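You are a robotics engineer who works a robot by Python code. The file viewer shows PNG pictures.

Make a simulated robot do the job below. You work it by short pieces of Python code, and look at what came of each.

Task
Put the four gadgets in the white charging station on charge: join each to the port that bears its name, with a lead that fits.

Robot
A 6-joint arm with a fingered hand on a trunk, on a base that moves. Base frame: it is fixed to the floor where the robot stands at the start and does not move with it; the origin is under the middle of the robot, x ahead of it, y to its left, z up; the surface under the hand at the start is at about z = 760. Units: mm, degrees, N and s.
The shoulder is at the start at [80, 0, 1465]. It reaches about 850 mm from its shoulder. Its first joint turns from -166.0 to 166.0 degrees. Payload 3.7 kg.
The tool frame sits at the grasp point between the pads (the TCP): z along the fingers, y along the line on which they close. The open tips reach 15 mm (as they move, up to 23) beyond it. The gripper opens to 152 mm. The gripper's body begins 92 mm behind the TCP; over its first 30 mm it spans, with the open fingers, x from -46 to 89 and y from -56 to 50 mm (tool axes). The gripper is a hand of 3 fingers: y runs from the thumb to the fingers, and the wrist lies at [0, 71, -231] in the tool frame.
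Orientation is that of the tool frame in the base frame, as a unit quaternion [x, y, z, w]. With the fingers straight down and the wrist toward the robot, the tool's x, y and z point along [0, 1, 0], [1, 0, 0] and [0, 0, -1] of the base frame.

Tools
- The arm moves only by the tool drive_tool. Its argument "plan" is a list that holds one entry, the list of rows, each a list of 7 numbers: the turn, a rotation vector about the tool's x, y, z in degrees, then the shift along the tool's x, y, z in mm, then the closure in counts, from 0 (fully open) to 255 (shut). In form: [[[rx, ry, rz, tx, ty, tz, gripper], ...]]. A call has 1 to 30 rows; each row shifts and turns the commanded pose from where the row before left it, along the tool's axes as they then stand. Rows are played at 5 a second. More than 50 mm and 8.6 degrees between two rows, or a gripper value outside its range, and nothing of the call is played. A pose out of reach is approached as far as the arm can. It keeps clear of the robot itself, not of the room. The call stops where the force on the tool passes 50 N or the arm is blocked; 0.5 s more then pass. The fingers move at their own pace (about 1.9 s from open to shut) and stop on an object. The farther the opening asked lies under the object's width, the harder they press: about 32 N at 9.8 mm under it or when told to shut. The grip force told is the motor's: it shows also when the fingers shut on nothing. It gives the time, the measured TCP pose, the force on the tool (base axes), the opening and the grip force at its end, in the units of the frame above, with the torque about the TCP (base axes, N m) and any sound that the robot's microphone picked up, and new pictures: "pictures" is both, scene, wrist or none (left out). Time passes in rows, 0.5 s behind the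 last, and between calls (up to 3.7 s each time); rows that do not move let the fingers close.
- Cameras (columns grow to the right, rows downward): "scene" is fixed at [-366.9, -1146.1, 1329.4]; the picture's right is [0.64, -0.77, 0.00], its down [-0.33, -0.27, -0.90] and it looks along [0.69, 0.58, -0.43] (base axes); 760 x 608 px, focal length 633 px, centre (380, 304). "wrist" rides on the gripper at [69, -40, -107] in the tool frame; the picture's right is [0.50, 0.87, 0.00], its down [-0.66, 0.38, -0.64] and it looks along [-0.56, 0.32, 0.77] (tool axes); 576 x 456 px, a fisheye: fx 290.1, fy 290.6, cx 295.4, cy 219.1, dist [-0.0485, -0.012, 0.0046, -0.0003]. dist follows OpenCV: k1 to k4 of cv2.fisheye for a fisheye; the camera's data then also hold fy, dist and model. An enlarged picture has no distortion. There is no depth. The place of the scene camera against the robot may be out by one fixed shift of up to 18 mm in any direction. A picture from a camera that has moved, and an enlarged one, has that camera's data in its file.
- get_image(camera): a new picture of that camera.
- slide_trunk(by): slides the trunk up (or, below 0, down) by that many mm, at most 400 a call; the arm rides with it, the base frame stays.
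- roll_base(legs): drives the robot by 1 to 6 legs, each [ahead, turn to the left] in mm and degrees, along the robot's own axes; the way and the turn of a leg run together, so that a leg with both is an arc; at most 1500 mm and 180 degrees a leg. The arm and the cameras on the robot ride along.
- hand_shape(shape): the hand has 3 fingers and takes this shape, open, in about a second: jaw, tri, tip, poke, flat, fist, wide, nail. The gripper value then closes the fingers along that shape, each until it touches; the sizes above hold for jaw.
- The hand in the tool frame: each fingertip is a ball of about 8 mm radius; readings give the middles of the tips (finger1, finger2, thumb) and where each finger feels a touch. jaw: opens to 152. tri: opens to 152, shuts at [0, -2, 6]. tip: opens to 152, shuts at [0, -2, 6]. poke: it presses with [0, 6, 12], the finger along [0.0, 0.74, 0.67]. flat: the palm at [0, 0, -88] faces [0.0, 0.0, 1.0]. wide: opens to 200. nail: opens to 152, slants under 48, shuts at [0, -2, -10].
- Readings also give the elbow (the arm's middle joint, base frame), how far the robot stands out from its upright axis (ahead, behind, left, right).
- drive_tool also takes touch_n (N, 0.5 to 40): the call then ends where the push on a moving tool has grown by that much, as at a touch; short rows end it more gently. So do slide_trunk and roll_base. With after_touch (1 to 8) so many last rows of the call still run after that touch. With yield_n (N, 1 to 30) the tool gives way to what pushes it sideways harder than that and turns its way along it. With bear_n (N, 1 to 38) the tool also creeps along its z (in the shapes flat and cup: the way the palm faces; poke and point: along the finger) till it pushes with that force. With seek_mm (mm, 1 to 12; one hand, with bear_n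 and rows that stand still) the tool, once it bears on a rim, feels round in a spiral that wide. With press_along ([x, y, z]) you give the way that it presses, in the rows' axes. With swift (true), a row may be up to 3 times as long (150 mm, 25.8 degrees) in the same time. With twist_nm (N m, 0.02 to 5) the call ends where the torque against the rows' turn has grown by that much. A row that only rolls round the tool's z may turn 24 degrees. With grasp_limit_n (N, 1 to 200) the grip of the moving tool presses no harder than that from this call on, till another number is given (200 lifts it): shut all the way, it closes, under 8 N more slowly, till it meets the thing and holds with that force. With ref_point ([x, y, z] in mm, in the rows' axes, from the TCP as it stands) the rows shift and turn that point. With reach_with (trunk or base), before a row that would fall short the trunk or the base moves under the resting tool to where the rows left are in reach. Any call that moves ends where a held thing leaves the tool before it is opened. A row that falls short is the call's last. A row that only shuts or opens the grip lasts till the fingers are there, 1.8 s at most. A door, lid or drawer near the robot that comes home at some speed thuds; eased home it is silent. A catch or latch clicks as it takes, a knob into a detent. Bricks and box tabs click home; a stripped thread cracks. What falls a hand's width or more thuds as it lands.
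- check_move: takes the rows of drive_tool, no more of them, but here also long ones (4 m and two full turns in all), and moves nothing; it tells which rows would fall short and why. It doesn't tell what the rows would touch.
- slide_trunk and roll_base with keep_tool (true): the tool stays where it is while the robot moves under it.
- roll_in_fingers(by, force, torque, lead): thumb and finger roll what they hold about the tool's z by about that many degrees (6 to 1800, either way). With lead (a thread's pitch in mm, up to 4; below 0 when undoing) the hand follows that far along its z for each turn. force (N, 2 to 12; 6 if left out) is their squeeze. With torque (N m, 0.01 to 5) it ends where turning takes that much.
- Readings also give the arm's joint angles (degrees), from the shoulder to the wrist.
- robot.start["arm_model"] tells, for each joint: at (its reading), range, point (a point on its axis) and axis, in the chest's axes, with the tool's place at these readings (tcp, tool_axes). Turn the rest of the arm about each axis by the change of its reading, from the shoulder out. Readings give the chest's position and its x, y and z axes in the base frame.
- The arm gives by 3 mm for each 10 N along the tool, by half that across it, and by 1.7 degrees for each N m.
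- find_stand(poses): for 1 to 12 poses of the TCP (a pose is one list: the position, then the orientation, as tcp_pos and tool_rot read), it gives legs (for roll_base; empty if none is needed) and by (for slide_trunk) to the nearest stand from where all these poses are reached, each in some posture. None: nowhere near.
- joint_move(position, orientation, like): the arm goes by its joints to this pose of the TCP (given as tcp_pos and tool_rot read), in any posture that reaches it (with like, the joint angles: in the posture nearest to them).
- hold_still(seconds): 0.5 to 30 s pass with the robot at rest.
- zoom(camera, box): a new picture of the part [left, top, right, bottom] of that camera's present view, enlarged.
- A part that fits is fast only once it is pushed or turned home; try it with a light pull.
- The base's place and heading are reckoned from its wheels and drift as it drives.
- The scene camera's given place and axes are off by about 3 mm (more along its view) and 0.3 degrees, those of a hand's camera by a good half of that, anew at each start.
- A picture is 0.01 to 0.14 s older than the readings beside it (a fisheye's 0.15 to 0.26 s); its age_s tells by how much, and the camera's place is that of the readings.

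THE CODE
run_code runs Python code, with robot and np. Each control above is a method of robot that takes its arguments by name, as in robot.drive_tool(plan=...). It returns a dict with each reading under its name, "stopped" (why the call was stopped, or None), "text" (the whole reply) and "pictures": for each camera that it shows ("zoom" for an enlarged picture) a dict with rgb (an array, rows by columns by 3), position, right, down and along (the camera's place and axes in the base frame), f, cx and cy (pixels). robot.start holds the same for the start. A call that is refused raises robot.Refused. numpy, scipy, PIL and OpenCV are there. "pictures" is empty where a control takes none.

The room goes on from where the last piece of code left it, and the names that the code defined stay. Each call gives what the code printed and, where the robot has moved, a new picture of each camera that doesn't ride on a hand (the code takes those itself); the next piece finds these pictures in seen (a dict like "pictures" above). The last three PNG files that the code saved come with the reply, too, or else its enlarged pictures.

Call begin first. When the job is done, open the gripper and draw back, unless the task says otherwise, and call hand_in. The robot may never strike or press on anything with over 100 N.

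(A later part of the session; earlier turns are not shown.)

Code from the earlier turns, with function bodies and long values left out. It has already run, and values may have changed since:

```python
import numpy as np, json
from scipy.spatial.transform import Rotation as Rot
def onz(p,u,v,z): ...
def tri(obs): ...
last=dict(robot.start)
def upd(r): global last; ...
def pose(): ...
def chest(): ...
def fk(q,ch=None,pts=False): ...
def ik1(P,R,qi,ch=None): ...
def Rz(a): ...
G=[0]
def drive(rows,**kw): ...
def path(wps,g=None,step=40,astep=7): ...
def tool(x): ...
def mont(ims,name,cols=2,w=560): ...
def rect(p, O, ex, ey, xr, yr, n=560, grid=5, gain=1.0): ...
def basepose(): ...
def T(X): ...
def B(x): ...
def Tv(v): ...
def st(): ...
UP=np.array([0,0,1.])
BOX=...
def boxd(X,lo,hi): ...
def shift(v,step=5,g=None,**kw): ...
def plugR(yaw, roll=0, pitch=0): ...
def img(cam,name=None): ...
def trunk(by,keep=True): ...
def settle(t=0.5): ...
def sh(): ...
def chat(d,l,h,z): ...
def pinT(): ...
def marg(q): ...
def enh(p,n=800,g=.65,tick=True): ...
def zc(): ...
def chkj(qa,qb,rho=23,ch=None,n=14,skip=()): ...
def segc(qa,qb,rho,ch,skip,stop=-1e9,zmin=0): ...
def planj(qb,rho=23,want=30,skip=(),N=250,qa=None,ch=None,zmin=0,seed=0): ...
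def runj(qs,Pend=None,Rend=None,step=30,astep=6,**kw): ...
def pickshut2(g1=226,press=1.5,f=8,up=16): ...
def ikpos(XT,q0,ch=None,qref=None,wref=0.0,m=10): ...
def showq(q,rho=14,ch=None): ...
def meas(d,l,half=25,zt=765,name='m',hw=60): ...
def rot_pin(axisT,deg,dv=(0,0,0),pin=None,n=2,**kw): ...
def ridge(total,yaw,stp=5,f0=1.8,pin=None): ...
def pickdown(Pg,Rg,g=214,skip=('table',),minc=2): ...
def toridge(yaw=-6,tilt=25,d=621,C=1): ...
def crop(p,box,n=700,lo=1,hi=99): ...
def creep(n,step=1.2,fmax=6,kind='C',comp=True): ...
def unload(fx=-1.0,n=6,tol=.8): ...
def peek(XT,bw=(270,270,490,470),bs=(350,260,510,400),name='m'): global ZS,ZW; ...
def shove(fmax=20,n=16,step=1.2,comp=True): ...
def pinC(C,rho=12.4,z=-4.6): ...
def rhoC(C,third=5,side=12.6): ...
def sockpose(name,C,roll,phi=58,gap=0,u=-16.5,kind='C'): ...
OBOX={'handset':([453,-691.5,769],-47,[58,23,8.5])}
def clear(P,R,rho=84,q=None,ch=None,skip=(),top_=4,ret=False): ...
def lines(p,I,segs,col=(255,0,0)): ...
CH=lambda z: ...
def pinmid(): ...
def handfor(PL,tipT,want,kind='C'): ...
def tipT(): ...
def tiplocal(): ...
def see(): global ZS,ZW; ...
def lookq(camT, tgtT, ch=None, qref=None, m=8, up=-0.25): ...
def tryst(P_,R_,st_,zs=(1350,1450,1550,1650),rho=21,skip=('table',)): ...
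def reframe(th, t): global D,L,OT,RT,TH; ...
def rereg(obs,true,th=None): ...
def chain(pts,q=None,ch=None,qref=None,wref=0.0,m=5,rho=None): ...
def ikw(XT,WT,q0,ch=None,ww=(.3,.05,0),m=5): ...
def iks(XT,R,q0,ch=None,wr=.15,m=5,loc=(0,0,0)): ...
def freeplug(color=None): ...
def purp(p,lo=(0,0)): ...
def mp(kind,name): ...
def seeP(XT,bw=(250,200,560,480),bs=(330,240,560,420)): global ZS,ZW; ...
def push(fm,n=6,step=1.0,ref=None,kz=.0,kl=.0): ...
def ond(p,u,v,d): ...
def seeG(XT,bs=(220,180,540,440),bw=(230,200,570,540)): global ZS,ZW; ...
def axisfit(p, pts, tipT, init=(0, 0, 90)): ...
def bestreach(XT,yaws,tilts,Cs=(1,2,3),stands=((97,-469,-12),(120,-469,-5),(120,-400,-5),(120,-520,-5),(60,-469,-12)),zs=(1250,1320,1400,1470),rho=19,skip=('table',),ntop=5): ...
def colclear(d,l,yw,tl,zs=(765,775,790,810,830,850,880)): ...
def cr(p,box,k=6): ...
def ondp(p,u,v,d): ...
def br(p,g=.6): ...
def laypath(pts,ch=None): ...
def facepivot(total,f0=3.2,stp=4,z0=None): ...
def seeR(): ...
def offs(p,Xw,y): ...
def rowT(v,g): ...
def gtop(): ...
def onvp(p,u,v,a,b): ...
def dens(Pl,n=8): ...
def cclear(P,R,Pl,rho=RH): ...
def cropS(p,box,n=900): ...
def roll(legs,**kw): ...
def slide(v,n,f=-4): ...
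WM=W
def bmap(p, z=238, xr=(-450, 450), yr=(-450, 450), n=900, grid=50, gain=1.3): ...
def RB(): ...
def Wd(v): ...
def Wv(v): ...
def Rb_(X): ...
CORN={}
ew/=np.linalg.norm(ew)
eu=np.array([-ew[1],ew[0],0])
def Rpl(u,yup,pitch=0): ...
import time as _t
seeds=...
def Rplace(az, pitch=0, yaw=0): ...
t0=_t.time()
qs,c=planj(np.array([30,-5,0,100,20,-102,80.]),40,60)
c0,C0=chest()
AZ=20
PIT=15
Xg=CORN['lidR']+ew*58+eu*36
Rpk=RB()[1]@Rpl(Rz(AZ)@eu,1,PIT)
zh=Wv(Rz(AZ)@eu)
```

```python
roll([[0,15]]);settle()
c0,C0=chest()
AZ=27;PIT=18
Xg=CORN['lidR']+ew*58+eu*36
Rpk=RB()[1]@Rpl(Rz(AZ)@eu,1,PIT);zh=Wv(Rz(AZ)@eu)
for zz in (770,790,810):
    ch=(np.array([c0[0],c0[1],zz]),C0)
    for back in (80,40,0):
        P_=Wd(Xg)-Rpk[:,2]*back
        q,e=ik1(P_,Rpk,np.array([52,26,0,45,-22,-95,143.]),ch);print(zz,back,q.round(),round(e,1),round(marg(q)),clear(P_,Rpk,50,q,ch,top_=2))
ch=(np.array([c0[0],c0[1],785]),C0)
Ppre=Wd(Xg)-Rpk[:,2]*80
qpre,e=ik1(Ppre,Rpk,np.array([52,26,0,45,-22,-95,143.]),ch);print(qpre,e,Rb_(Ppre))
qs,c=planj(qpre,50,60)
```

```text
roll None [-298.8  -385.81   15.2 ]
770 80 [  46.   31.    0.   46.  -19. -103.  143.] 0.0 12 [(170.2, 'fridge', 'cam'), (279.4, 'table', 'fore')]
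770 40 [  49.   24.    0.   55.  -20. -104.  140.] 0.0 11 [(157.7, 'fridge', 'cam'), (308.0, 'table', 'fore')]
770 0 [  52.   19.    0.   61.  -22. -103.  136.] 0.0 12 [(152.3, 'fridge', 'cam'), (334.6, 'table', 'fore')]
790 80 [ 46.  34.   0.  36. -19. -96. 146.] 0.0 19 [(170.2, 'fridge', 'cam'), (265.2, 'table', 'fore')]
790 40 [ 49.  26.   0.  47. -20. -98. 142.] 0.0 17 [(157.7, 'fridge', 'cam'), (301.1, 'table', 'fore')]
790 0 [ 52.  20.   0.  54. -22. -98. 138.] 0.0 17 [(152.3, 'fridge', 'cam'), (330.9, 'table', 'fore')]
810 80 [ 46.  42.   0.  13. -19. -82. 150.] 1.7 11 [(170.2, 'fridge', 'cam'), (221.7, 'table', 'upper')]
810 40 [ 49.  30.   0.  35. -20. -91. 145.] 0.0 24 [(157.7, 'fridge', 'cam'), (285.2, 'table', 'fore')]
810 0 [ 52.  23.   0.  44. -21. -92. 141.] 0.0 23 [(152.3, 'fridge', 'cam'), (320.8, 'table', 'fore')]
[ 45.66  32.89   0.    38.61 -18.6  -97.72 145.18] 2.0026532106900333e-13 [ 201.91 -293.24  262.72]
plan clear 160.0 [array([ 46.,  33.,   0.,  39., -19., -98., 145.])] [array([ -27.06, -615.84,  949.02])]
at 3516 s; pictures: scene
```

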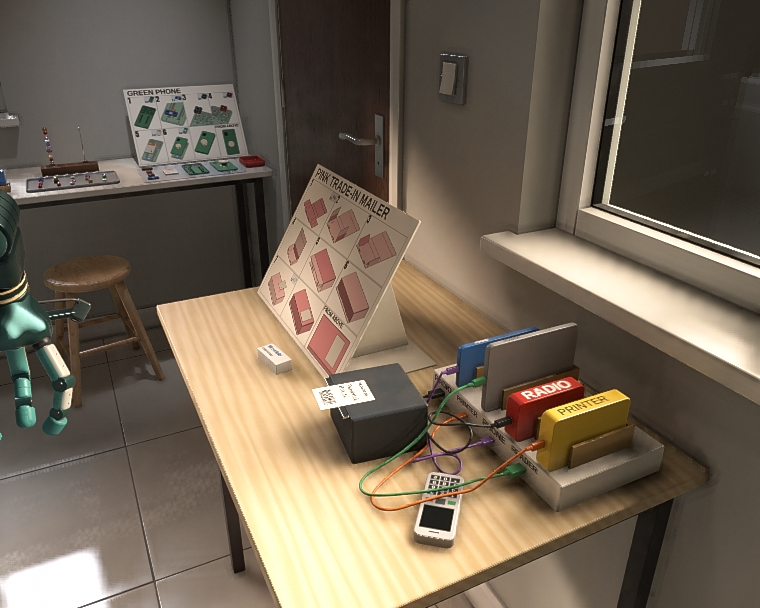

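```python
runj(qs,step=25,astep=5);G[0]=140;drive([[0,0,0,0,0,0,140]]*3);settle();st();sh()
trunk(-300,keep=False);trunk(-260,keep=False);settle();st();print(Rb_(pose()[0]))
W=img('wrist');W2=W;enh(W,1000).save('zw.png')
```

```text
T [ -26.95 -616.25  950.8 ] zdir [-0.94 -0.11 -0.31] ydir [-0.31 -0.04  0.95] F [ 0.47 -0.16  0.1 ] w 68.3 gf 0.0 q [45.8, 32.5, 0.0, 39.5, -18.6, -97.9, 144.7]
T [ -26.95 -616.25  950.8 ] F [-0.23 -0.14  0.09] w 68.3 gf 0.0 tips [[36.9, 21.0, 7.3], [-37.0, 20.7, 6.3], [0.4, -43.4, 5.7]] touch None
trunk None 1172.9
trunk None 915.1
T [ -26.17 -615.96  389.2 ] zdir [-0.94 -0.1  -0.31] ydir [-0.31 -0.04  0.95] F [-0.41 -0.64  0.9 ] w 68.4 gf 0.0 q [45.8, 32.8, 0.0, 38.5, -18.6, -97.2, 144.9]
[ 202.73 -293.59  389.2 ]
at 3534 s; pictures: scene, zw.png
```

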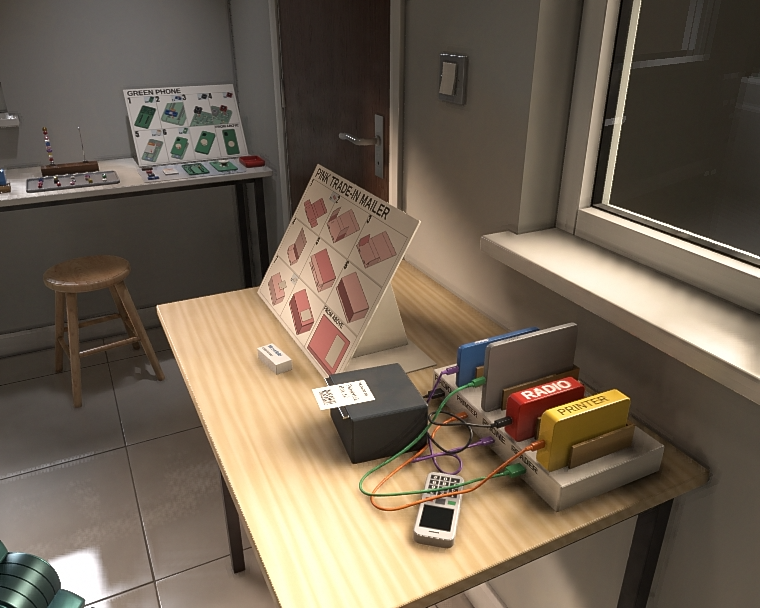

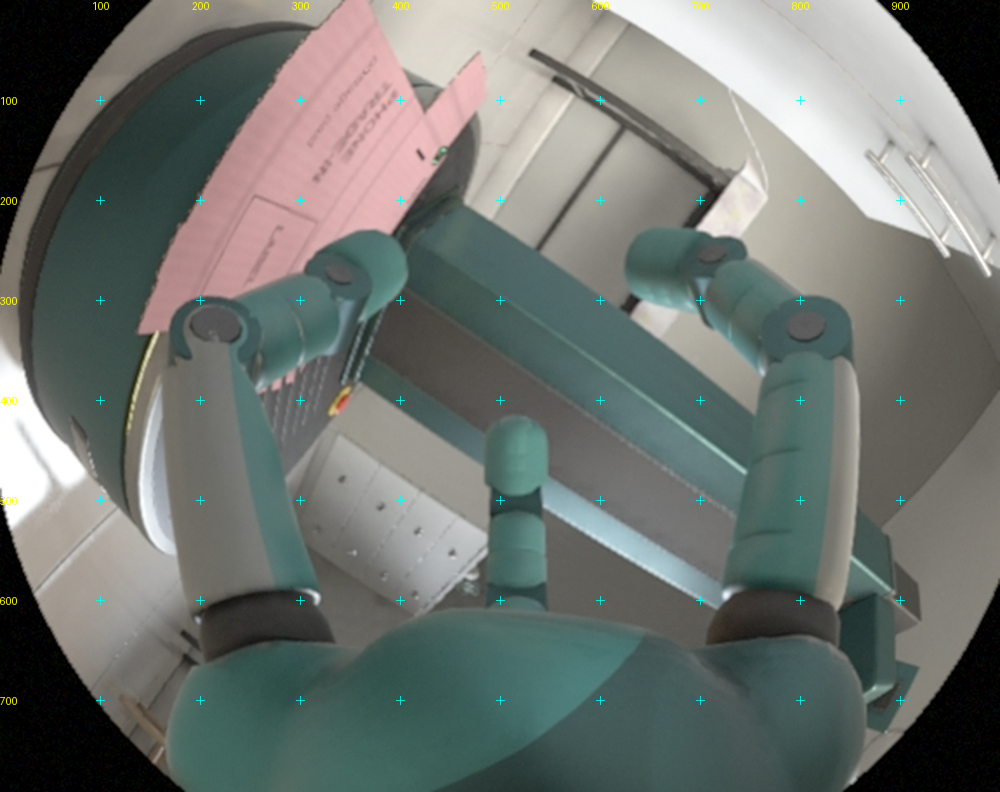

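```python
r=upd(robot.slide_trunk(by=-70,touch_n=4));print(r['stopped']);settle();st();print(Rb_(pose()[0]))
W3=img('wrist');enh(W3,1000).save('zw.png')
kk=576/1000
for z_ in (228,238,248): print(z_,Rb_(onz(W2,138*kk,334*kk,z_)),Rb_(onz(W2,481*kk,52*kk,z_)))
```

```text
None
T [ -26.47 -616.41  319.3 ] zdir [-0.94 -0.1  -0.31] ydir [-0.31 -0.04  0.95] F [0.53 0.12 0.2 ] w 68.4 gf 0.0 q [45.8, 32.8, 0.0, 38.5, -18.6, -97.2, 144.9]
[ 202.32 -293.95  319.3 ]
228 [ 215.43 -175.91  228.  ] [-109.93 -290.26  228.  ]
238 [ 221.31 -189.1   238.  ] [ -83.24 -296.14  238.  ]
248 [ 227.2 -202.3  248. ] [ -56.54 -302.02  248.  ]
at 3540 s; pictures: scene, zw.png
```

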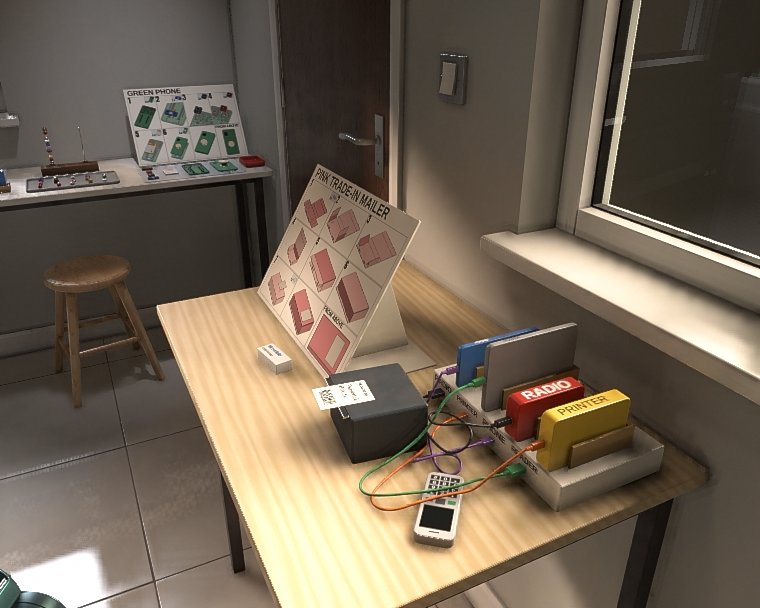

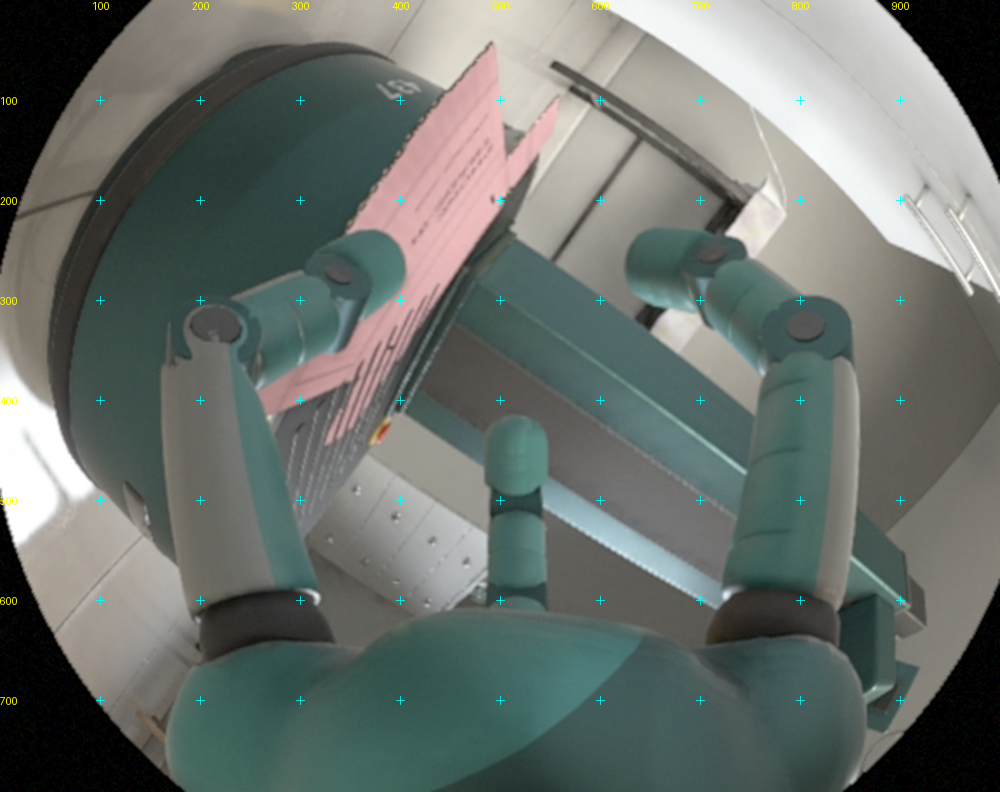

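```python
for z_ in (244,248,252): print(z_,Rb_(onz(W3,492*kk,42*kk,z_)),Rb_(onz(W3,558*kk,96*kk,z_)))
X_,e_=tri([(W2,481*kk,52*kk),(W3,558*kk,96*kk)]);print(Rb_(X_),e_)
Xg=np.array([Xg[0]+1.5,Xg[1]+.5,247.]);Ppre=Wd(Xg)-Rpk[:,2]*80
print(Xg,np.hypot(*Xg[:2]),Rb_(Ppre))
r=upd(robot.slide_trunk(by=float(Ppre[2]-pose()[0][2]),touch_n=3));print(r['stopped']);settle();st();print(Rb_(pose()[0]),last['chest position'])
rows=path([(Ppre+Rpk[:,2]*40,Rpk),(Wd(Xg),Rpk)],step=5);print(robot.check_move(plan=[rows])['text'])
W4=img('wrist');enh(W4,1000).save('zw.png')
```

```text
244 [ 117.29 -346.96  244.  ] [ -69.56 -298.57  244.  ]
248 [ 128.28 -349.03  248.  ] [ -47.83 -303.41  248.  ]
252 [ 139.27 -351.09  252.  ] [ -26.1  -308.26  252.  ]
[ -64.74 -299.93  244.9 ] [0.28, 0.28]
[ 128.28 -280.76  247.  ] 308.6724199471194 [ 203.41 -292.74  271.72]
None
T [ -27.06 -615.73  271.3 ] zdir [-0.94 -0.1  -0.31] ydir [-0.31 -0.04  0.95] F [-0.79  0.79  0.1 ] w 68.4 gf 0.1 q [45.8, 32.4, 0.0, 39.6, -18.6, -97.9, 144.7]
[ 201.93 -293.13  271.3 ] [-544.4, -125.8, 795.7]
every row is in reach
fingertips at the last pose, as now bent (base frame): [[-546.0, -458.0, 266.0], [-510.0, -394.0, 266.0], [-510.0, -436.0, 205.0]]
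at 3544 s; pictures: scene, zw.png
```

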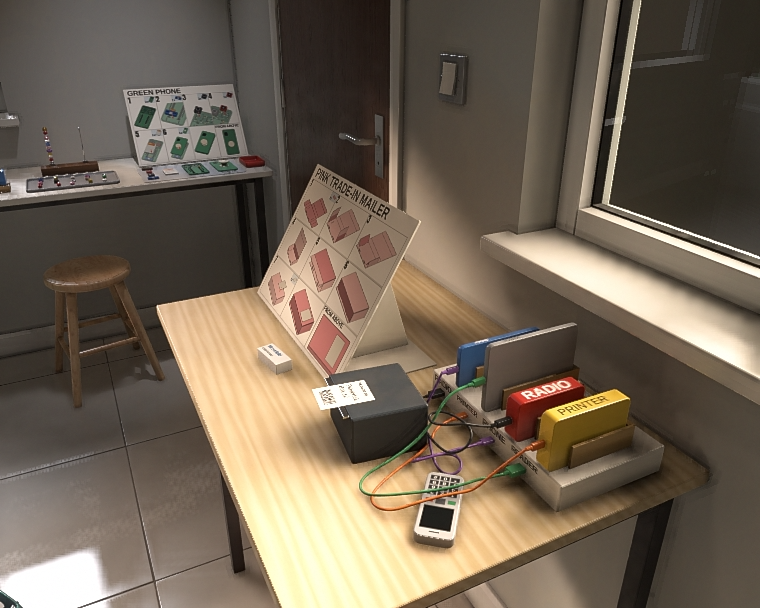

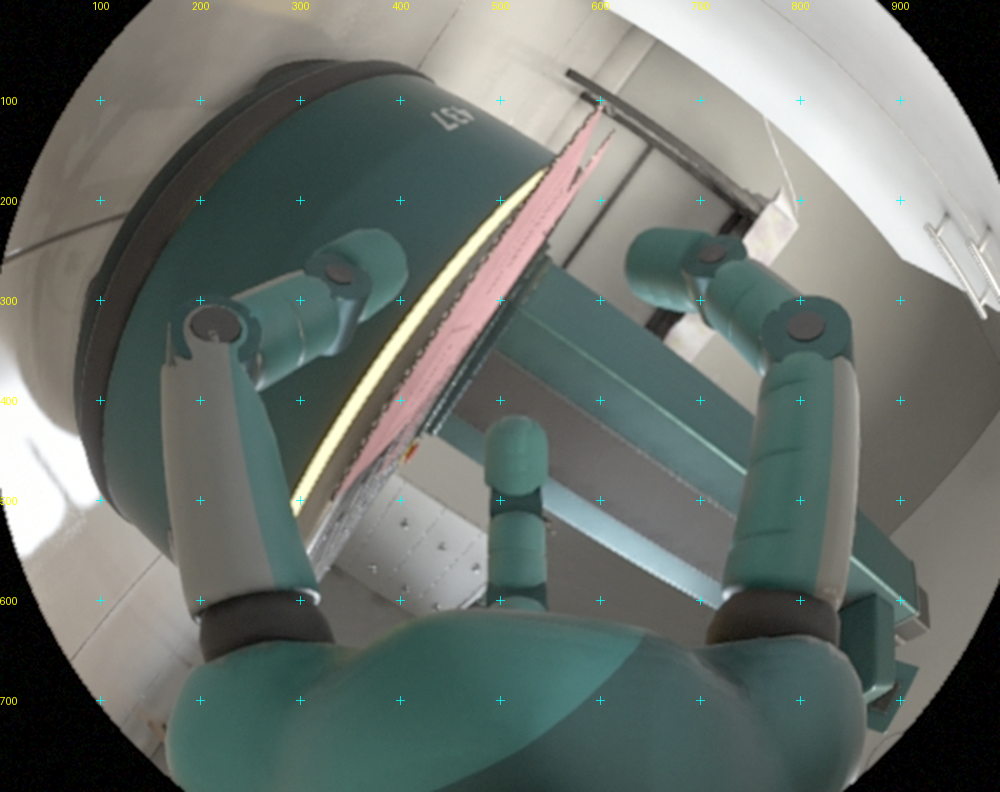

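```python
Xg[2]=250.
r=drive(path([(Ppre+Rpk[:,2]*40+[0,0,1.5],Rpk),(Wd(Xg),Rpk)],step=4),touch_n=2.5);settle();sh();print(Rb_(pose()[0]))
a=img('wrist')
G[0]=205;drive([[0,0,0,0,0,0,g] for g in (160,180,195,205,205)],grasp_limit_n=4);settle();sh()
b=img('wrist');mont([a,b],'m',w=750)
```

```text
T [-100.73 -623.65  250.2 ] F [-0.41 -0.37  0.12] w 68.4 gf 0.0 tips [[36.9, 21.0, 7.3], [-37.0, 20.7, 6.3], [0.4, -43.4, 5.7]] touch None
[ 128.76 -281.46  250.2 ]
T [-100.65 -623.6   250.2 ] F [0.17 0.09 0.29] w 29.3 gf 0.2 tips [[19.6, 11.3, 6.8], [-19.8, 10.7, 5.8], [0.3, -23.0, 6.1]] touch None
at 3552 s; pictures: scene, m.png
```

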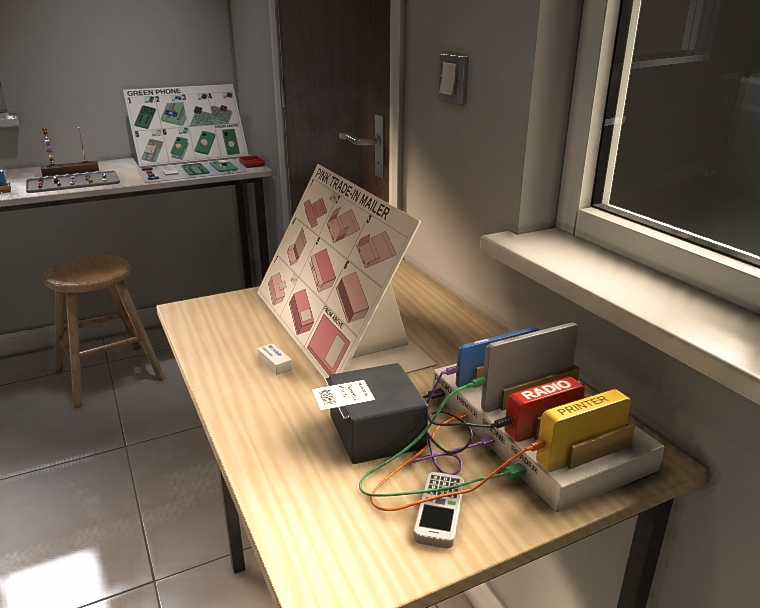

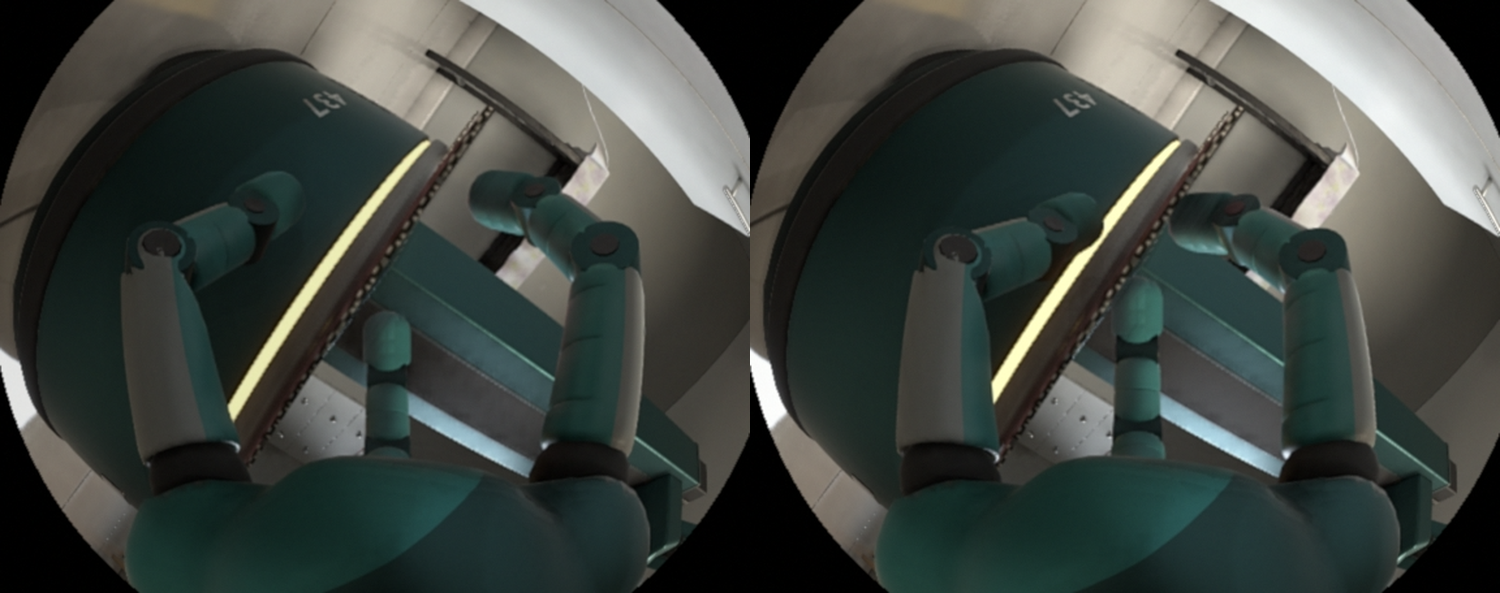

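```python
Rflat=RB()[1]@Rpl(Rz(AZ)@eu,1,0);PJ=np.array([0,-3.1,6.])
Xp0=Rb_(tool(PJ));Xp0[2]=246.5;Lf=(CORN['farR']-Xp0)@eu;print(Xp0,Lf)
def page(th,out=0,up=0):
    M=Rot.from_rotvec(Wv(np.cross(eu,-UP))*np.radians(th)).as_matrix();R_=M@Rflat
    f=np.radians(th);X_=Xp0+eu*(Lf*(1-np.cos(f))-out)+UP*(Lf*np.sin(f)+up)
    return Wd(X_)-R_@PJ,R_
c0,C0=chest();q=np.array(last['joint angles'])
for th,out in ((10,0),(20,0),(30,20),(45,70),(60,130),(75,200),(90,270)):
    P_,R_=page(th,out);s=''
    for zz in (796,850,900,1000,1100):
        q_,e=ik1(P_,R_,q,(np.array([c0[0],c0[1],zz]),C0));s+=' | %d %s %d'%(zz,q_.round().astype(int)[[0,1,3,4,5,6]],e)
    print(th,Rb_(P_).round(),(RB()[1].T@R_[:,2]).round(2),s)
```

```text
[ 124.16 -280.71  246.5 ] 236.10707494650774
10 [ 127. -279.  291.] [-0.98  0.15 -0.15]  | 796 [  50   21   56  -29 -106  141] 0 | 850 [ 50  32  21 -28 -86 152] 0 | 900 [ 49  33  13 -28 -76 155] 28 | 1000 [ 50  28  13 -28 -64 156] 91 | 1100 [ 51  23  13 -28 -52 156] 159
20 [ 117. -272.  332.] [-0.94  0.13 -0.3 ]  | 796 [  51   12   85  -29 -115  134] 0 | 850 [  51   13   72  -27 -104  140] 0 | 900 [ 51  17  55 -26 -92 146] 0 | 1000 [ 51  29  13 -29 -62 159] 31 | 1100 [ 52  24  13 -29 -50 160] 99
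30 [ 119. -273.  370.] [-0.89  0.09 -0.45]  | 796 [  52    9  100  -28 -115  132] 20 | 850 [  52    8   93  -26 -110  136] 0 | 900 [  52    8   82  -24 -100  141] 0 | 1000 [ 52  16  48 -25 -76 152] 0 | 1100 [ 53  25  13 -30 -48 163] 45
45 [ 128. -280.  419.] [-0.78  0.   -0.63]  | 796 [  53    6  119  -25 -115  131] 36 | 850 [  54    6  115  -22 -114  134] 0 | 900 [  54    3  106  -20 -104  138] 0 | 1000 [ 54   3  85 -20 -83 146] 0 | 1100 [ 54  11  50 -23 -59 156] 0
60 [ 135. -286.  457.] [-0.63 -0.1  -0.77]  | 796 [  56    5  135  -19 -115  133] 38 | 850 [  56    4  131  -16 -114  135] 0 | 900 [  56   -1  123  -15 -103  138] 0 | 1000 [ 56  -5 105 -15 -81 144] 0 | 1100 [ 56  -2  81 -17 -60 150] 0
75 [ 145. -292.  481.] [-0.45 -0.23 -0.86]  | 796 [  59    5  146  -10 -115  136] 25 | 850 [  60    1  142   -8 -109  138] 0 | 900 [ 60  -5 135  -8 -96 140] 0 | 1000 [ 60 -11 117  -8 -73 143] 0 | 1100 [ 60 -11  95 -10 -51 147] 0
90 [ 151. -297.  488.] [-0.27 -0.37 -0.89]  | 796 [  65    8  147   -1 -111  141] 34 | 850 [ 66  -6 147   1 -95 141] 7 | 900 [ 66 -13 141   1 -81 140] 0 | 1000 [ 66 -19 123   2 -57 139] 0 | 1100 [ 66 -18 100   2 -35 138] 0
at 3552 s; pictures: none, as the robot has not moved
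```

```python
shift([0,0,2],step=1)
G[0]=222;drive([[0,0,0,0,0,0,g] for g in (212,218,222,222)],grasp_limit_n=4);settle();sh()
def mixR(Ra,Rb,s): return Ra@Rot.from_rotvec(Rot.from_matrix(Ra.T@Rb).as_rotvec()*s).as_matrix()
def pagemix(th):
    P_,R_=page(th);R20=page(20)[1];R2=mixR(Rpk,R20,th/20);return P_+R_@PJ-R2@PJ,R2
drive(path([pagemix(t) for t in (3,6,9)],step=4,astep=2),touch_n=4);settle();sh();a=img('wrist')
trunk(38);settle()
drive(path([pagemix(t) for t in (12,15,18,20)],step=4,astep=2),touch_n=4);settle();sh();st();print(Rb_(pose()[0]))
b=img('wrist');mont([enh(a,tick=False),enh(b,tick=False)],'m',w=750)
```

```text
T [-101.32 -623.69  252.5 ] F [ 0.04  0.03 -0.06] w 18.4 gf 0.0 tips [[15.8, 8.9, 5.4], [-15.3, 8.5, 5.3], [0.2, -18.5, 6.7]] touch None
T [-103.49 -621.06  287.9 ] F [ 0.03  0.14 -0.61] w 18.4 gf 0.1 tips [[15.8, 8.9, 5.4], [-15.3, 8.5, 5.3], [0.2, -18.5, 6.7]] touch None
trunk None 831.9
T [-113.8  -618.07  331.  ] F [-0.07 -0.02 -0.25] w 18.4 gf 0.1 tips [[15.8, 8.9, 5.4], [-15.3, 8.5, 5.3], [0.2, -18.5, 6.7]] touch None
T [-113.8  -618.07  331.  ] zdir [-0.94 -0.13 -0.31] ydir [-0.32  0.12  0.94] F [ 0.4  -0.94 -1.  ] w 18.4 gf 0.1 q [51.1, 12.6, 0.0, 76.9, -27.7, -107.9, 137.7]
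[ 117.62 -272.65  331.  ]
at 3564 s; pictures: scene, m.png
```

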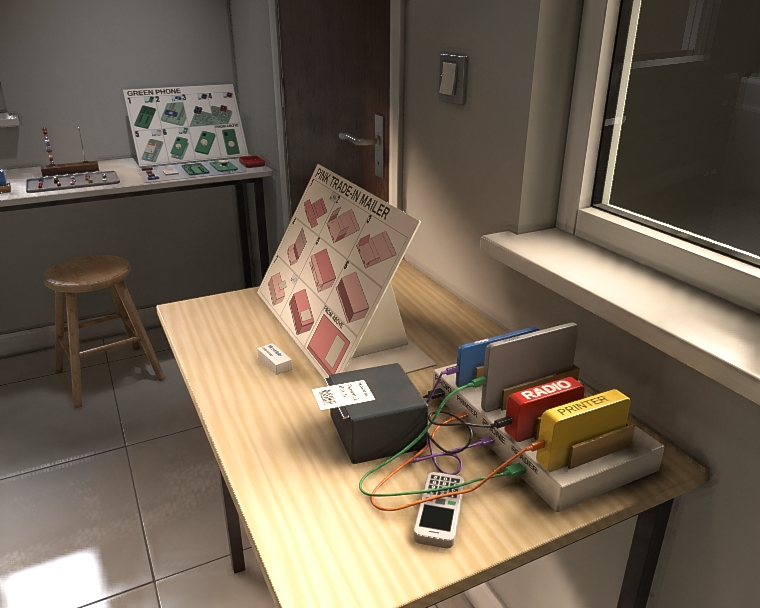

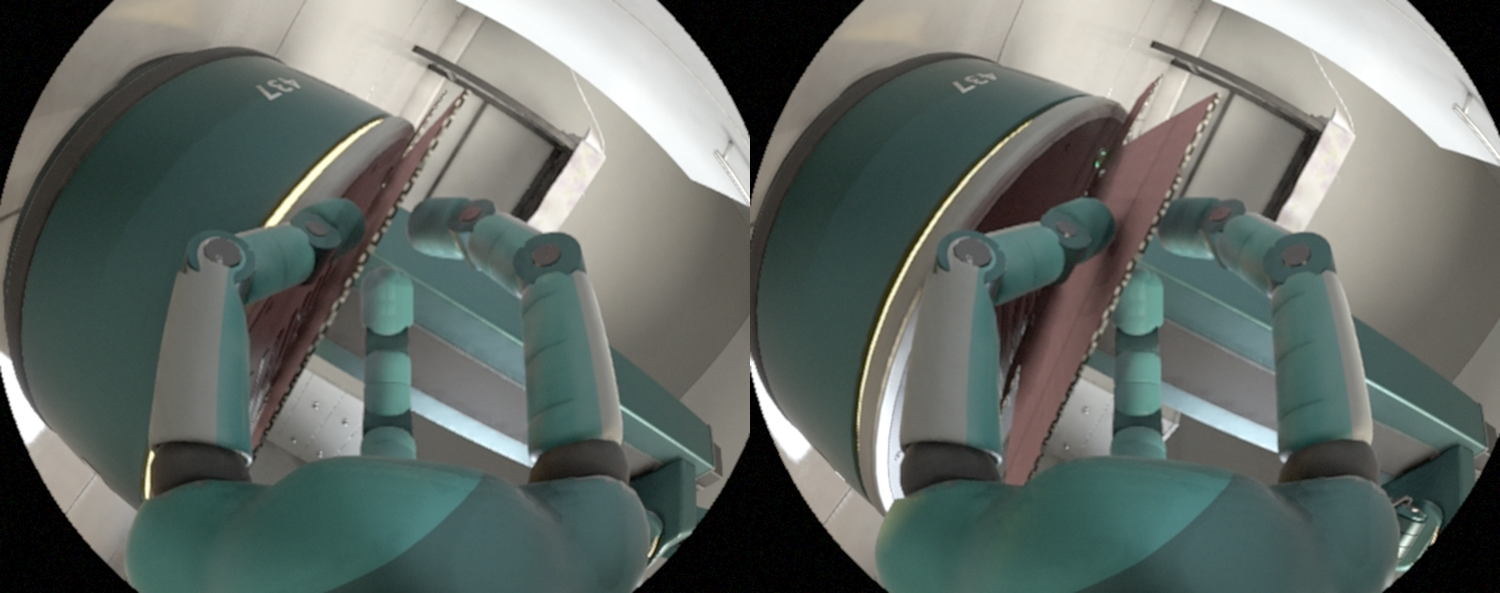

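```python
G[0]=255;drive([[0,0,0,0,0,0,g] for g in (228,234,240,248,255,255)],grasp_limit_n=16);settle();sh();a=img('wrist')
trunk(70);settle();sh()
drive(path([page(25,8),page(30,20),page(38,45),page(45,70)],step=6,astep=2),touch_n=4);settle();sh();st()
b=img('wrist');mont([enh(a,tick=False),enh(b,tick=False)],'m',w=750)
```

```text
T [-113.74 -618.15  331.  ] F [ 0.03 -0.16  0.07] w 10.4 gf 16.4 tips [[6.0, 3.4, 2.7], [-5.7, 3.1, 3.2], [0.1, -9.3, 4.4]] touch [None, None, [0.3, -4.3, 4.7]]
trunk None 900.5
T [-113.82 -618.21  330.9 ] F [-0.37 -0.27 -0.13] w 10.4 gf 15.3 tips [[6.0, 3.4, 2.7], [-5.7, 3.1, 3.2], [0.1, -9.3, 4.4]] touch [None, None, [-0.3, -4.9, 4.2]]
T [-101.61 -622.92  419.  ] F [ 0.23  0.24 -0.17] w 10.4 gf 15.9 tips [[6.0, 3.4, 2.7], [-5.7, 3.1, 3.2], [0.1, -9.3, 4.4]] touch [None, None, [0.3, -5.1, 3.7]]
T [-101.61 -622.92  419.  ] zdir [-0.75 -0.2  -0.63] ydir [-0.66  0.25  0.71] F [-1.32 -0.55 -0.4 ] w 10.4 gf 15.9 q [53.7, 3.2, 0.0, 105.9, -20.7, -103.7, 138.1]
at 3573 s; pictures: scene, m.png
```

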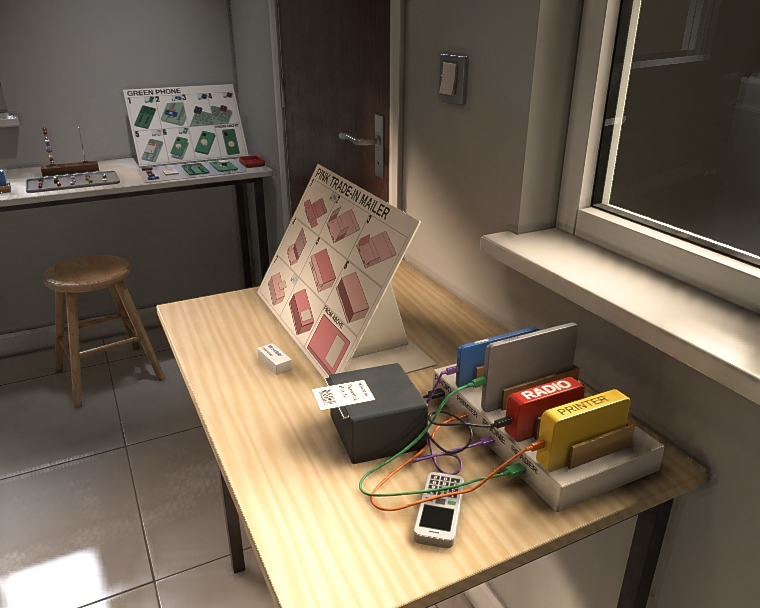

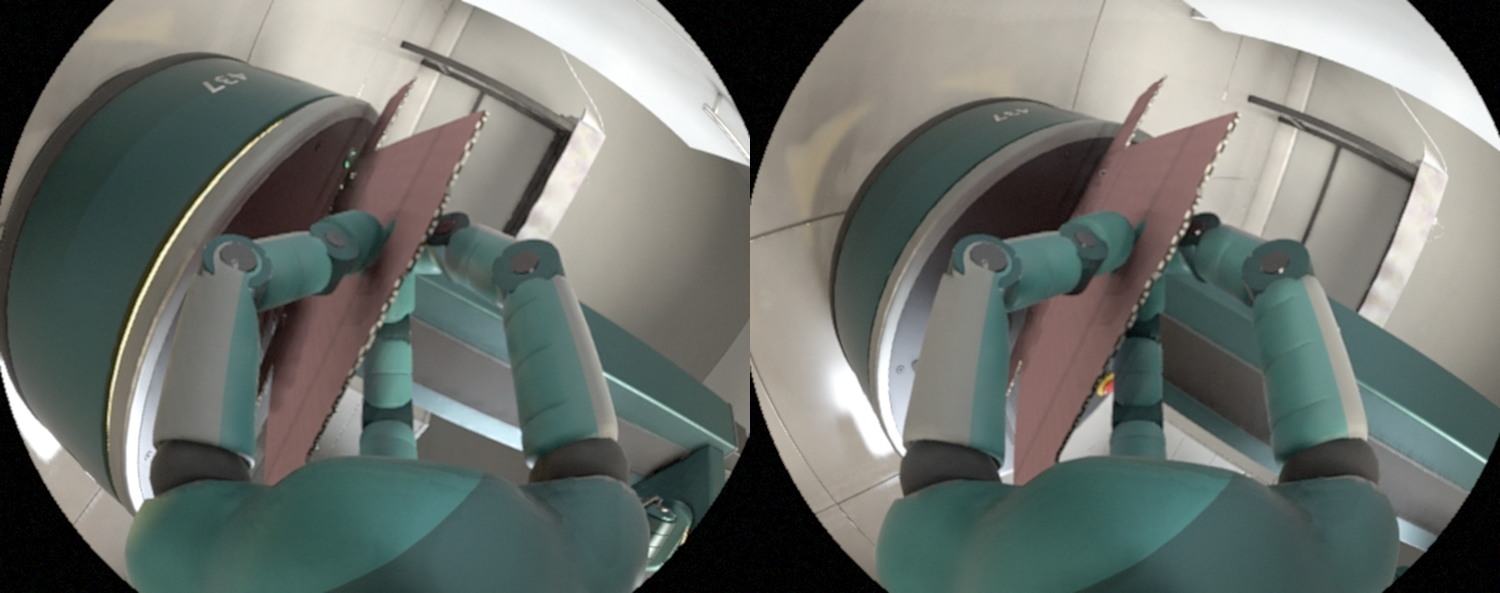

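```python
drive([[0,0,0,0,0,0,255]]*3,grasp_limit_n=25);settle();sh()
trunk(90);settle()
drive(path([page(52,97,3),page(60,130,8),page(75,200,18),page(90,275,30)],step=8,astep=2.5),touch_n=4);settle();sh();st()
W=img('wrist');enh(W,1000).save('zw.png')
```

```text
T [-101.55 -623.    419.  ] F [ 0.21 -0.25 -0.21] w 9.6 gf 25.4 tips [[6.0, 3.4, 2.7], [-5.7, 3.1, 3.2], [-0.3, -8.7, 4.5]] touch [None, None, [-0.4, -5.1, 4.0]]
trunk None 990.5
T [ -72.31 -634.82  518.3 ] F [-0.19 -0.14 -0.21] w 9.6 gf 25.3 tips [[3.7, 3.5, 2.5], [-4.7, 2.5, 3.4], [-0.3, -8.7, 4.5]] touch [None, None, [0.1, -4.9, 3.3]]
T [ -72.31 -634.82  518.3 ] zdir [-0.16 -0.42 -0.89] ydir [-0.93  0.36  0.  ] F [-0.63 -0.31 -0.5 ] w 9.6 gf 25.3 q [66.1, -17.0, 0.0, 129.9, 1.4, -65.9, 139.8]
at 3583 s; pictures: scene, zw.png
```

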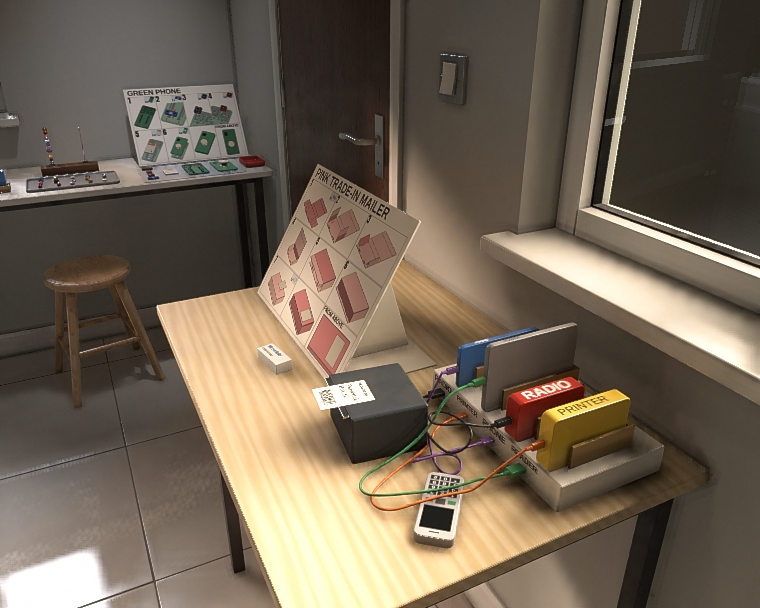

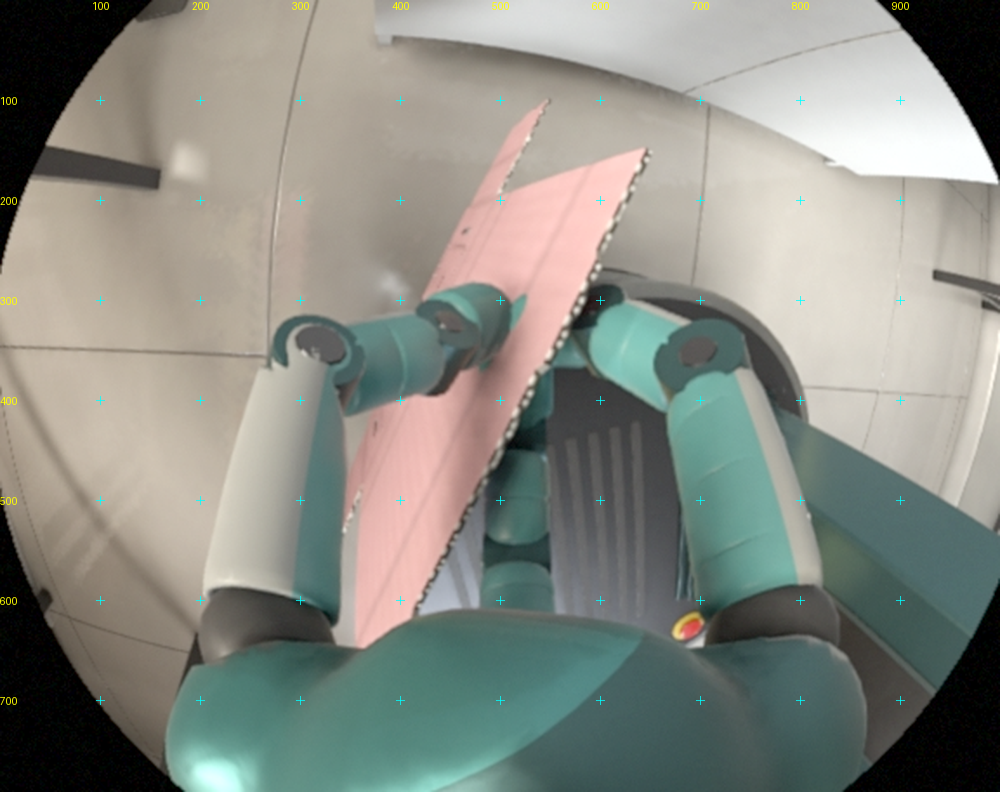

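```python
drive([[0,0,0,0,0,0,255]]*3,grasp_limit_n=15);settle();sh()
MU=Rflat.T@Wv(eu);MW=Rflat.T@Wv(ew);MN=np.cross(MU,MW);print(MU,MW,MN)
U0=(Xp0-CORN['lidR'])@eu;W0=(Xp0-CORN['lidR'])@ew;print(U0,W0)
OUT=np.array([(0,0),(0,90),(0,180),(85,180),(170,180),(170,245),(260,245),(275,180),(275,90),(275,0),(260,-66),(170,-66),(170,0),(85,0),(140,90)],float)
def mpts(P,R): return np.array([P+R@(PJ+MU*(a-U0)+MW*(b-W0)) for a,b in OUT])
def mpose(d0,l0,z,yaw=0,pitch=0,roll_=0):
    # lid's right corner at (d0,l0) when flat; pinch at height z
    Rp=plugR(yaw,roll_,-pitch);R_=Rp@np.c_[MU,MW,MN].T
    X_=B([d0,l0,z])+plugR(yaw)@[U0,W0,0];return X_-R_@PJ,R_
Pp,Rpp=mpose(106,-725,763);print(T(Pp),Tv(Rpp[:,2]),Tv(Rpp[:,1]))
for st_ in ((-300,-386,15),(-300,-300,0),(-280,-220,-15),(-250,-150,-20),(-200,-100,-30)):
    s=''
    for zz in (980,1040,1100):
        ch=chat(*st_,zz);q,e=ik1(Pp,Rpp,np.array([50,0,0,100,140,-45,50.]),ch);s+=' | %d %s e%d m%d'%(zz,q.round().astype(int)[[0,1,3,4,5,6]],e,marg(q))
    print(st_,s)
```

```text
T [ -72.39 -634.87  518.3 ] F [-0.3   0.26 -0.27] w 8.8 gf 14.8 tips [[6.3, 3.4, 3.2], [-6.0, 2.9, 2.6], [0.6, -10.2, 4.9]] touch [None, None, [0.0, -4.9, 4.1]]
[-0.45  0.    0.89] [-0.89  0.   -0.45] [-0. -1.  0.]
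38.43944822363205 56.89938847347341
[ 139.09 -665.38  759.9 ] [ 0.89 -0.45  0.  ] [ 0.  0. -1.]
(-300, -386, 15)  | 980 [ 66  -7 116 140 -30  52] e0 m23 | 1040 [ 66  -8 104 151 -41  39] e0 m13 | 1100 [ 66  -7  89 156 -52  31] e0 m7
(-300, -300, 0)  | 980 [ 59   1 107 135 -35  62] e0 m29 | 1040 [ 59   1  95 145 -45  49] e0 m19 | 1100 [ 59   2  80 150 -57  40] e0 m13
(-280, -220, -15)  | 980 [ 52   9  98 132 -42  68] e0 m31 | 1040 [ 52   8  85 141 -51  55] e0 m23 | 1100 [ 52  11  69 146 -63  45] e0 m17
(-250, -150, -20)  | 980 [ 54  17  85 132 -49  70] e0 m31 | 1040 [ 54  18  72 139 -59  59] e0 m25 | 1100 [ 54  21  53 144 -71  48] e0 m20
(-200, -100, -30)  | 980 [ 51  22  78 132 -56  74] e0 m32 | 1040 [ 51  23  63 137 -66  63] e0 m26 | 1100 [ 51  29  40 141 -80  50] e0 m23
at 3584 s; pictures: scene
```

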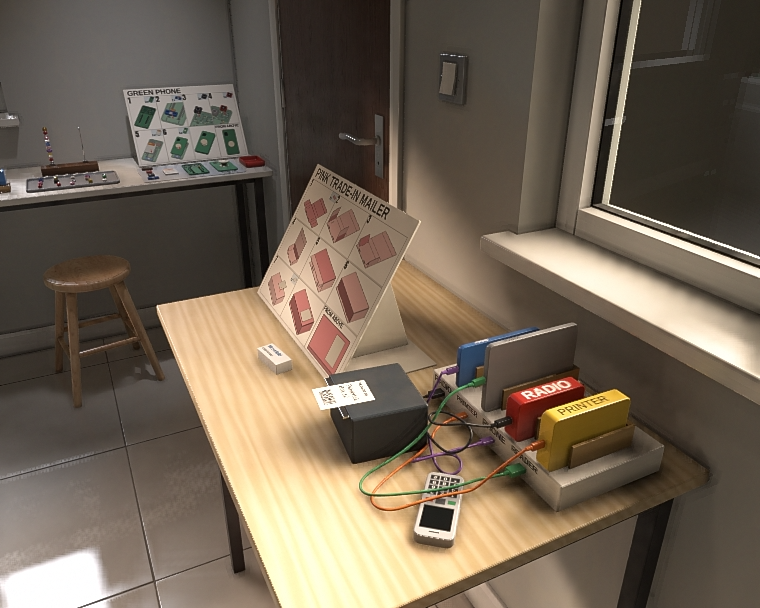

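```python
def mclear(P,R,ch=None,skip=()):
    X=mpts(P,R);Xd=np.vstack([X,(X[:-1]+X[1:])/2]);XT=np.array([T(x) for x in Xd]);out=[]
    for kx,(lo,hi) in BOX.items():
        if kx not in skip: out.append((round(float(boxd(XT,np.array(lo,float),np.array(hi,float)).min()),0),kx))
    for kx,(c,yw,h) in OBOX.items():
        if kx not in skip: out.append((round(float(boxd((XT-np.array(c))@Rz(yw),-np.array(h),np.array(h)).min()),0),kx))
    cc,CC=ch or chest();Y=(Xd-np.array([cc[0],cc[1],0]))@CC
    out.append((round(float(boxd(Y,np.array([-230,-160,0.]),np.array([150,160,1900.])).min()),0),'body'))
    return sorted(out)[:2]
qa=np.array(last['joint angles']);bp=basepose()
ch=chat(*bp,1120)
qb,e=ik1(*mpose(106,-725,763+120),np.array([66,-7,0,116,140,-30,52.]),ch);print(qb,e)
for s in np.linspace(0,1,11):
    q=qa+(qb-qa)*s;P,R=fk(q,ch);print(round(s,1),T(P).round(),'u',Tv(R@MU).round(1),'n',Tv(R@MN).round(1),mclear(P,R,ch),clear(P,R,14,q,ch)[0])
```

```text
[ 66.8   -7.87   0.   112.44 144.48 -33.3   47.22] 7.807765213245708e-13
0.0 [ -74. -634.  648.] u [ 0. -0. -1.] n [ 0.9 -0.4  0. ] [(86.0, 'body'), (102.0, 'fridge')] (173.5, 'fridge', 'cam')
0.1 [ -22. -625.  647.] u [ 0.1  0.  -1. ] n [ 1.  -0.2  0.1] [(109.0, 'body'), (111.0, 'fridge')] (185.8, 'fridge', 'cam')
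0.2 [  28. -613.  658.] u [ 0.3  0.1 -1. ] n [ 1.  -0.   0.3] [(129.0, 'fridge'), (134.0, 'body')] (165.2, 'table', 'f3.1.1.0')
0.3 [  72. -601.  678.] u [ 0.4  0.1 -0.9] n [0.9 0.1 0.4] [(157.0, 'body'), (169.0, 'table')] (131.7, 'table', 'f3.1.1.0')
0.4 [ 108. -592.  707.] u [ 0.6  0.1 -0.8] n [0.8 0.2 0.6] [(108.0, 'table'), (177.0, 'body')] (104.4, 'table', 'f3.0.1.0')
0.5 [ 134. -589.  742.] u [ 0.7  0.2 -0.7] n [0.7 0.2 0.7] [(53.0, 'table'), (176.0, 'handset')] (83.6, 'table', 'f3.0.0.7')
0.6 [ 151. -591.  779.] u [ 0.8  0.2 -0.6] n [0.5 0.2 0.8] [(-5.0, 'table'), (105.0, 'handset')] (73.3, 'table', 'f3.0.0.0')
0.7 [ 158. -601.  815.] u [ 0.9  0.2 -0.4] n [0.4 0.2 0.9] [(-14.0, 'table'), (36.0, 'handset')] (79.5, 'table', 'f2.0.0.0')
0.8 [ 157. -618.  845.] u [ 1.   0.1 -0.3] n [0.2 0.2 1. ] [(7.0, 'table'), (18.0, 'disp2')] (97.8, 'table', 'f2.0.0.0')
0.9 [ 150. -640.  867.] u [ 1.   0.1 -0.1] n [0.1 0.1 1. ] [(-3.0, 'label2'), (20.0, 'disp2')] (118.2, 'table', 'f2.0.1.0')
1.0 [ 139. -665.  880.] u [ 1. -0. -0.] n [-0. -0.  1.] [(45.0, 'label2'), (53.0, 'disp2')] (133.4, 'table', 'f2.0.1.0')
at 3584 s; pictures: none, as the robot has not moved
```

```python
trunk(280,keep=False);settle();sh()
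qa=np.array(last['joint angles']);ch=chest()
qb,e=ik1(*mpose(70,-725,763+280),np.array([66,-7,0,116,140,-30,52.]),ch);print(qb,e)
print([mclear(*fk(qa+(qb-qa)*s))[0] for s in np.linspace(0,1,11)])
qm=qa+(qb-qa)*.6
runj([qm],step=10,astep=2.5);settle();st();sh()
W=img('wrist');enh(W,800).save('zw.png')
```

```text
trunk None 1269.7
T [ -71.26 -634.94  798.4 ] F [-0.11 -0.17 -0.26] w 8.8 gf 15.4 tips [[6.3, 3.4, 3.2], [-6.0, 2.9, 2.6], [0.6, -10.2, 4.9]] touch [None, None, [0.6, -4.9, 3.9]]
[ 74.14 -11.3    0.   117.83 136.76 -36.29  59.01] 4.1083995811021804e-13
[(86.0, 'body'), (106.0, 'body'), (125.0, 'fridge'), (123.0, 'table'), (45.0, 'table'), (-3.0, 'table'), (17.0, 'table'), (30.0, 'label2'), (84.0, 'label2'), (147.0, 'label2'), (133.0, 'fridge')]
T [ 124.35 -597.68  922.1 ] zdir [ 0.81 -0.3  -0.51] ydir [-0.57 -0.16 -0.81] F [-0.52 -0.48 -0.9 ] w 8.3 gf 14.7 q [71.4, -13.8, 0.0, 123.1, 82.9, -48.9, 91.5]
T [ 124.35 -597.68  922.1 ] F [-0.56  0.41 -0.29] w 8.3 gf 14.7 tips [[6.3, 3.4, 3.2], [-6.0, 2.9, 2.6], [0.2, -12.5, 5.9]] touch [None, None, [-0.1, -6.9, 3.8]]
at 3598 s; pictures: scene, zw.png
```

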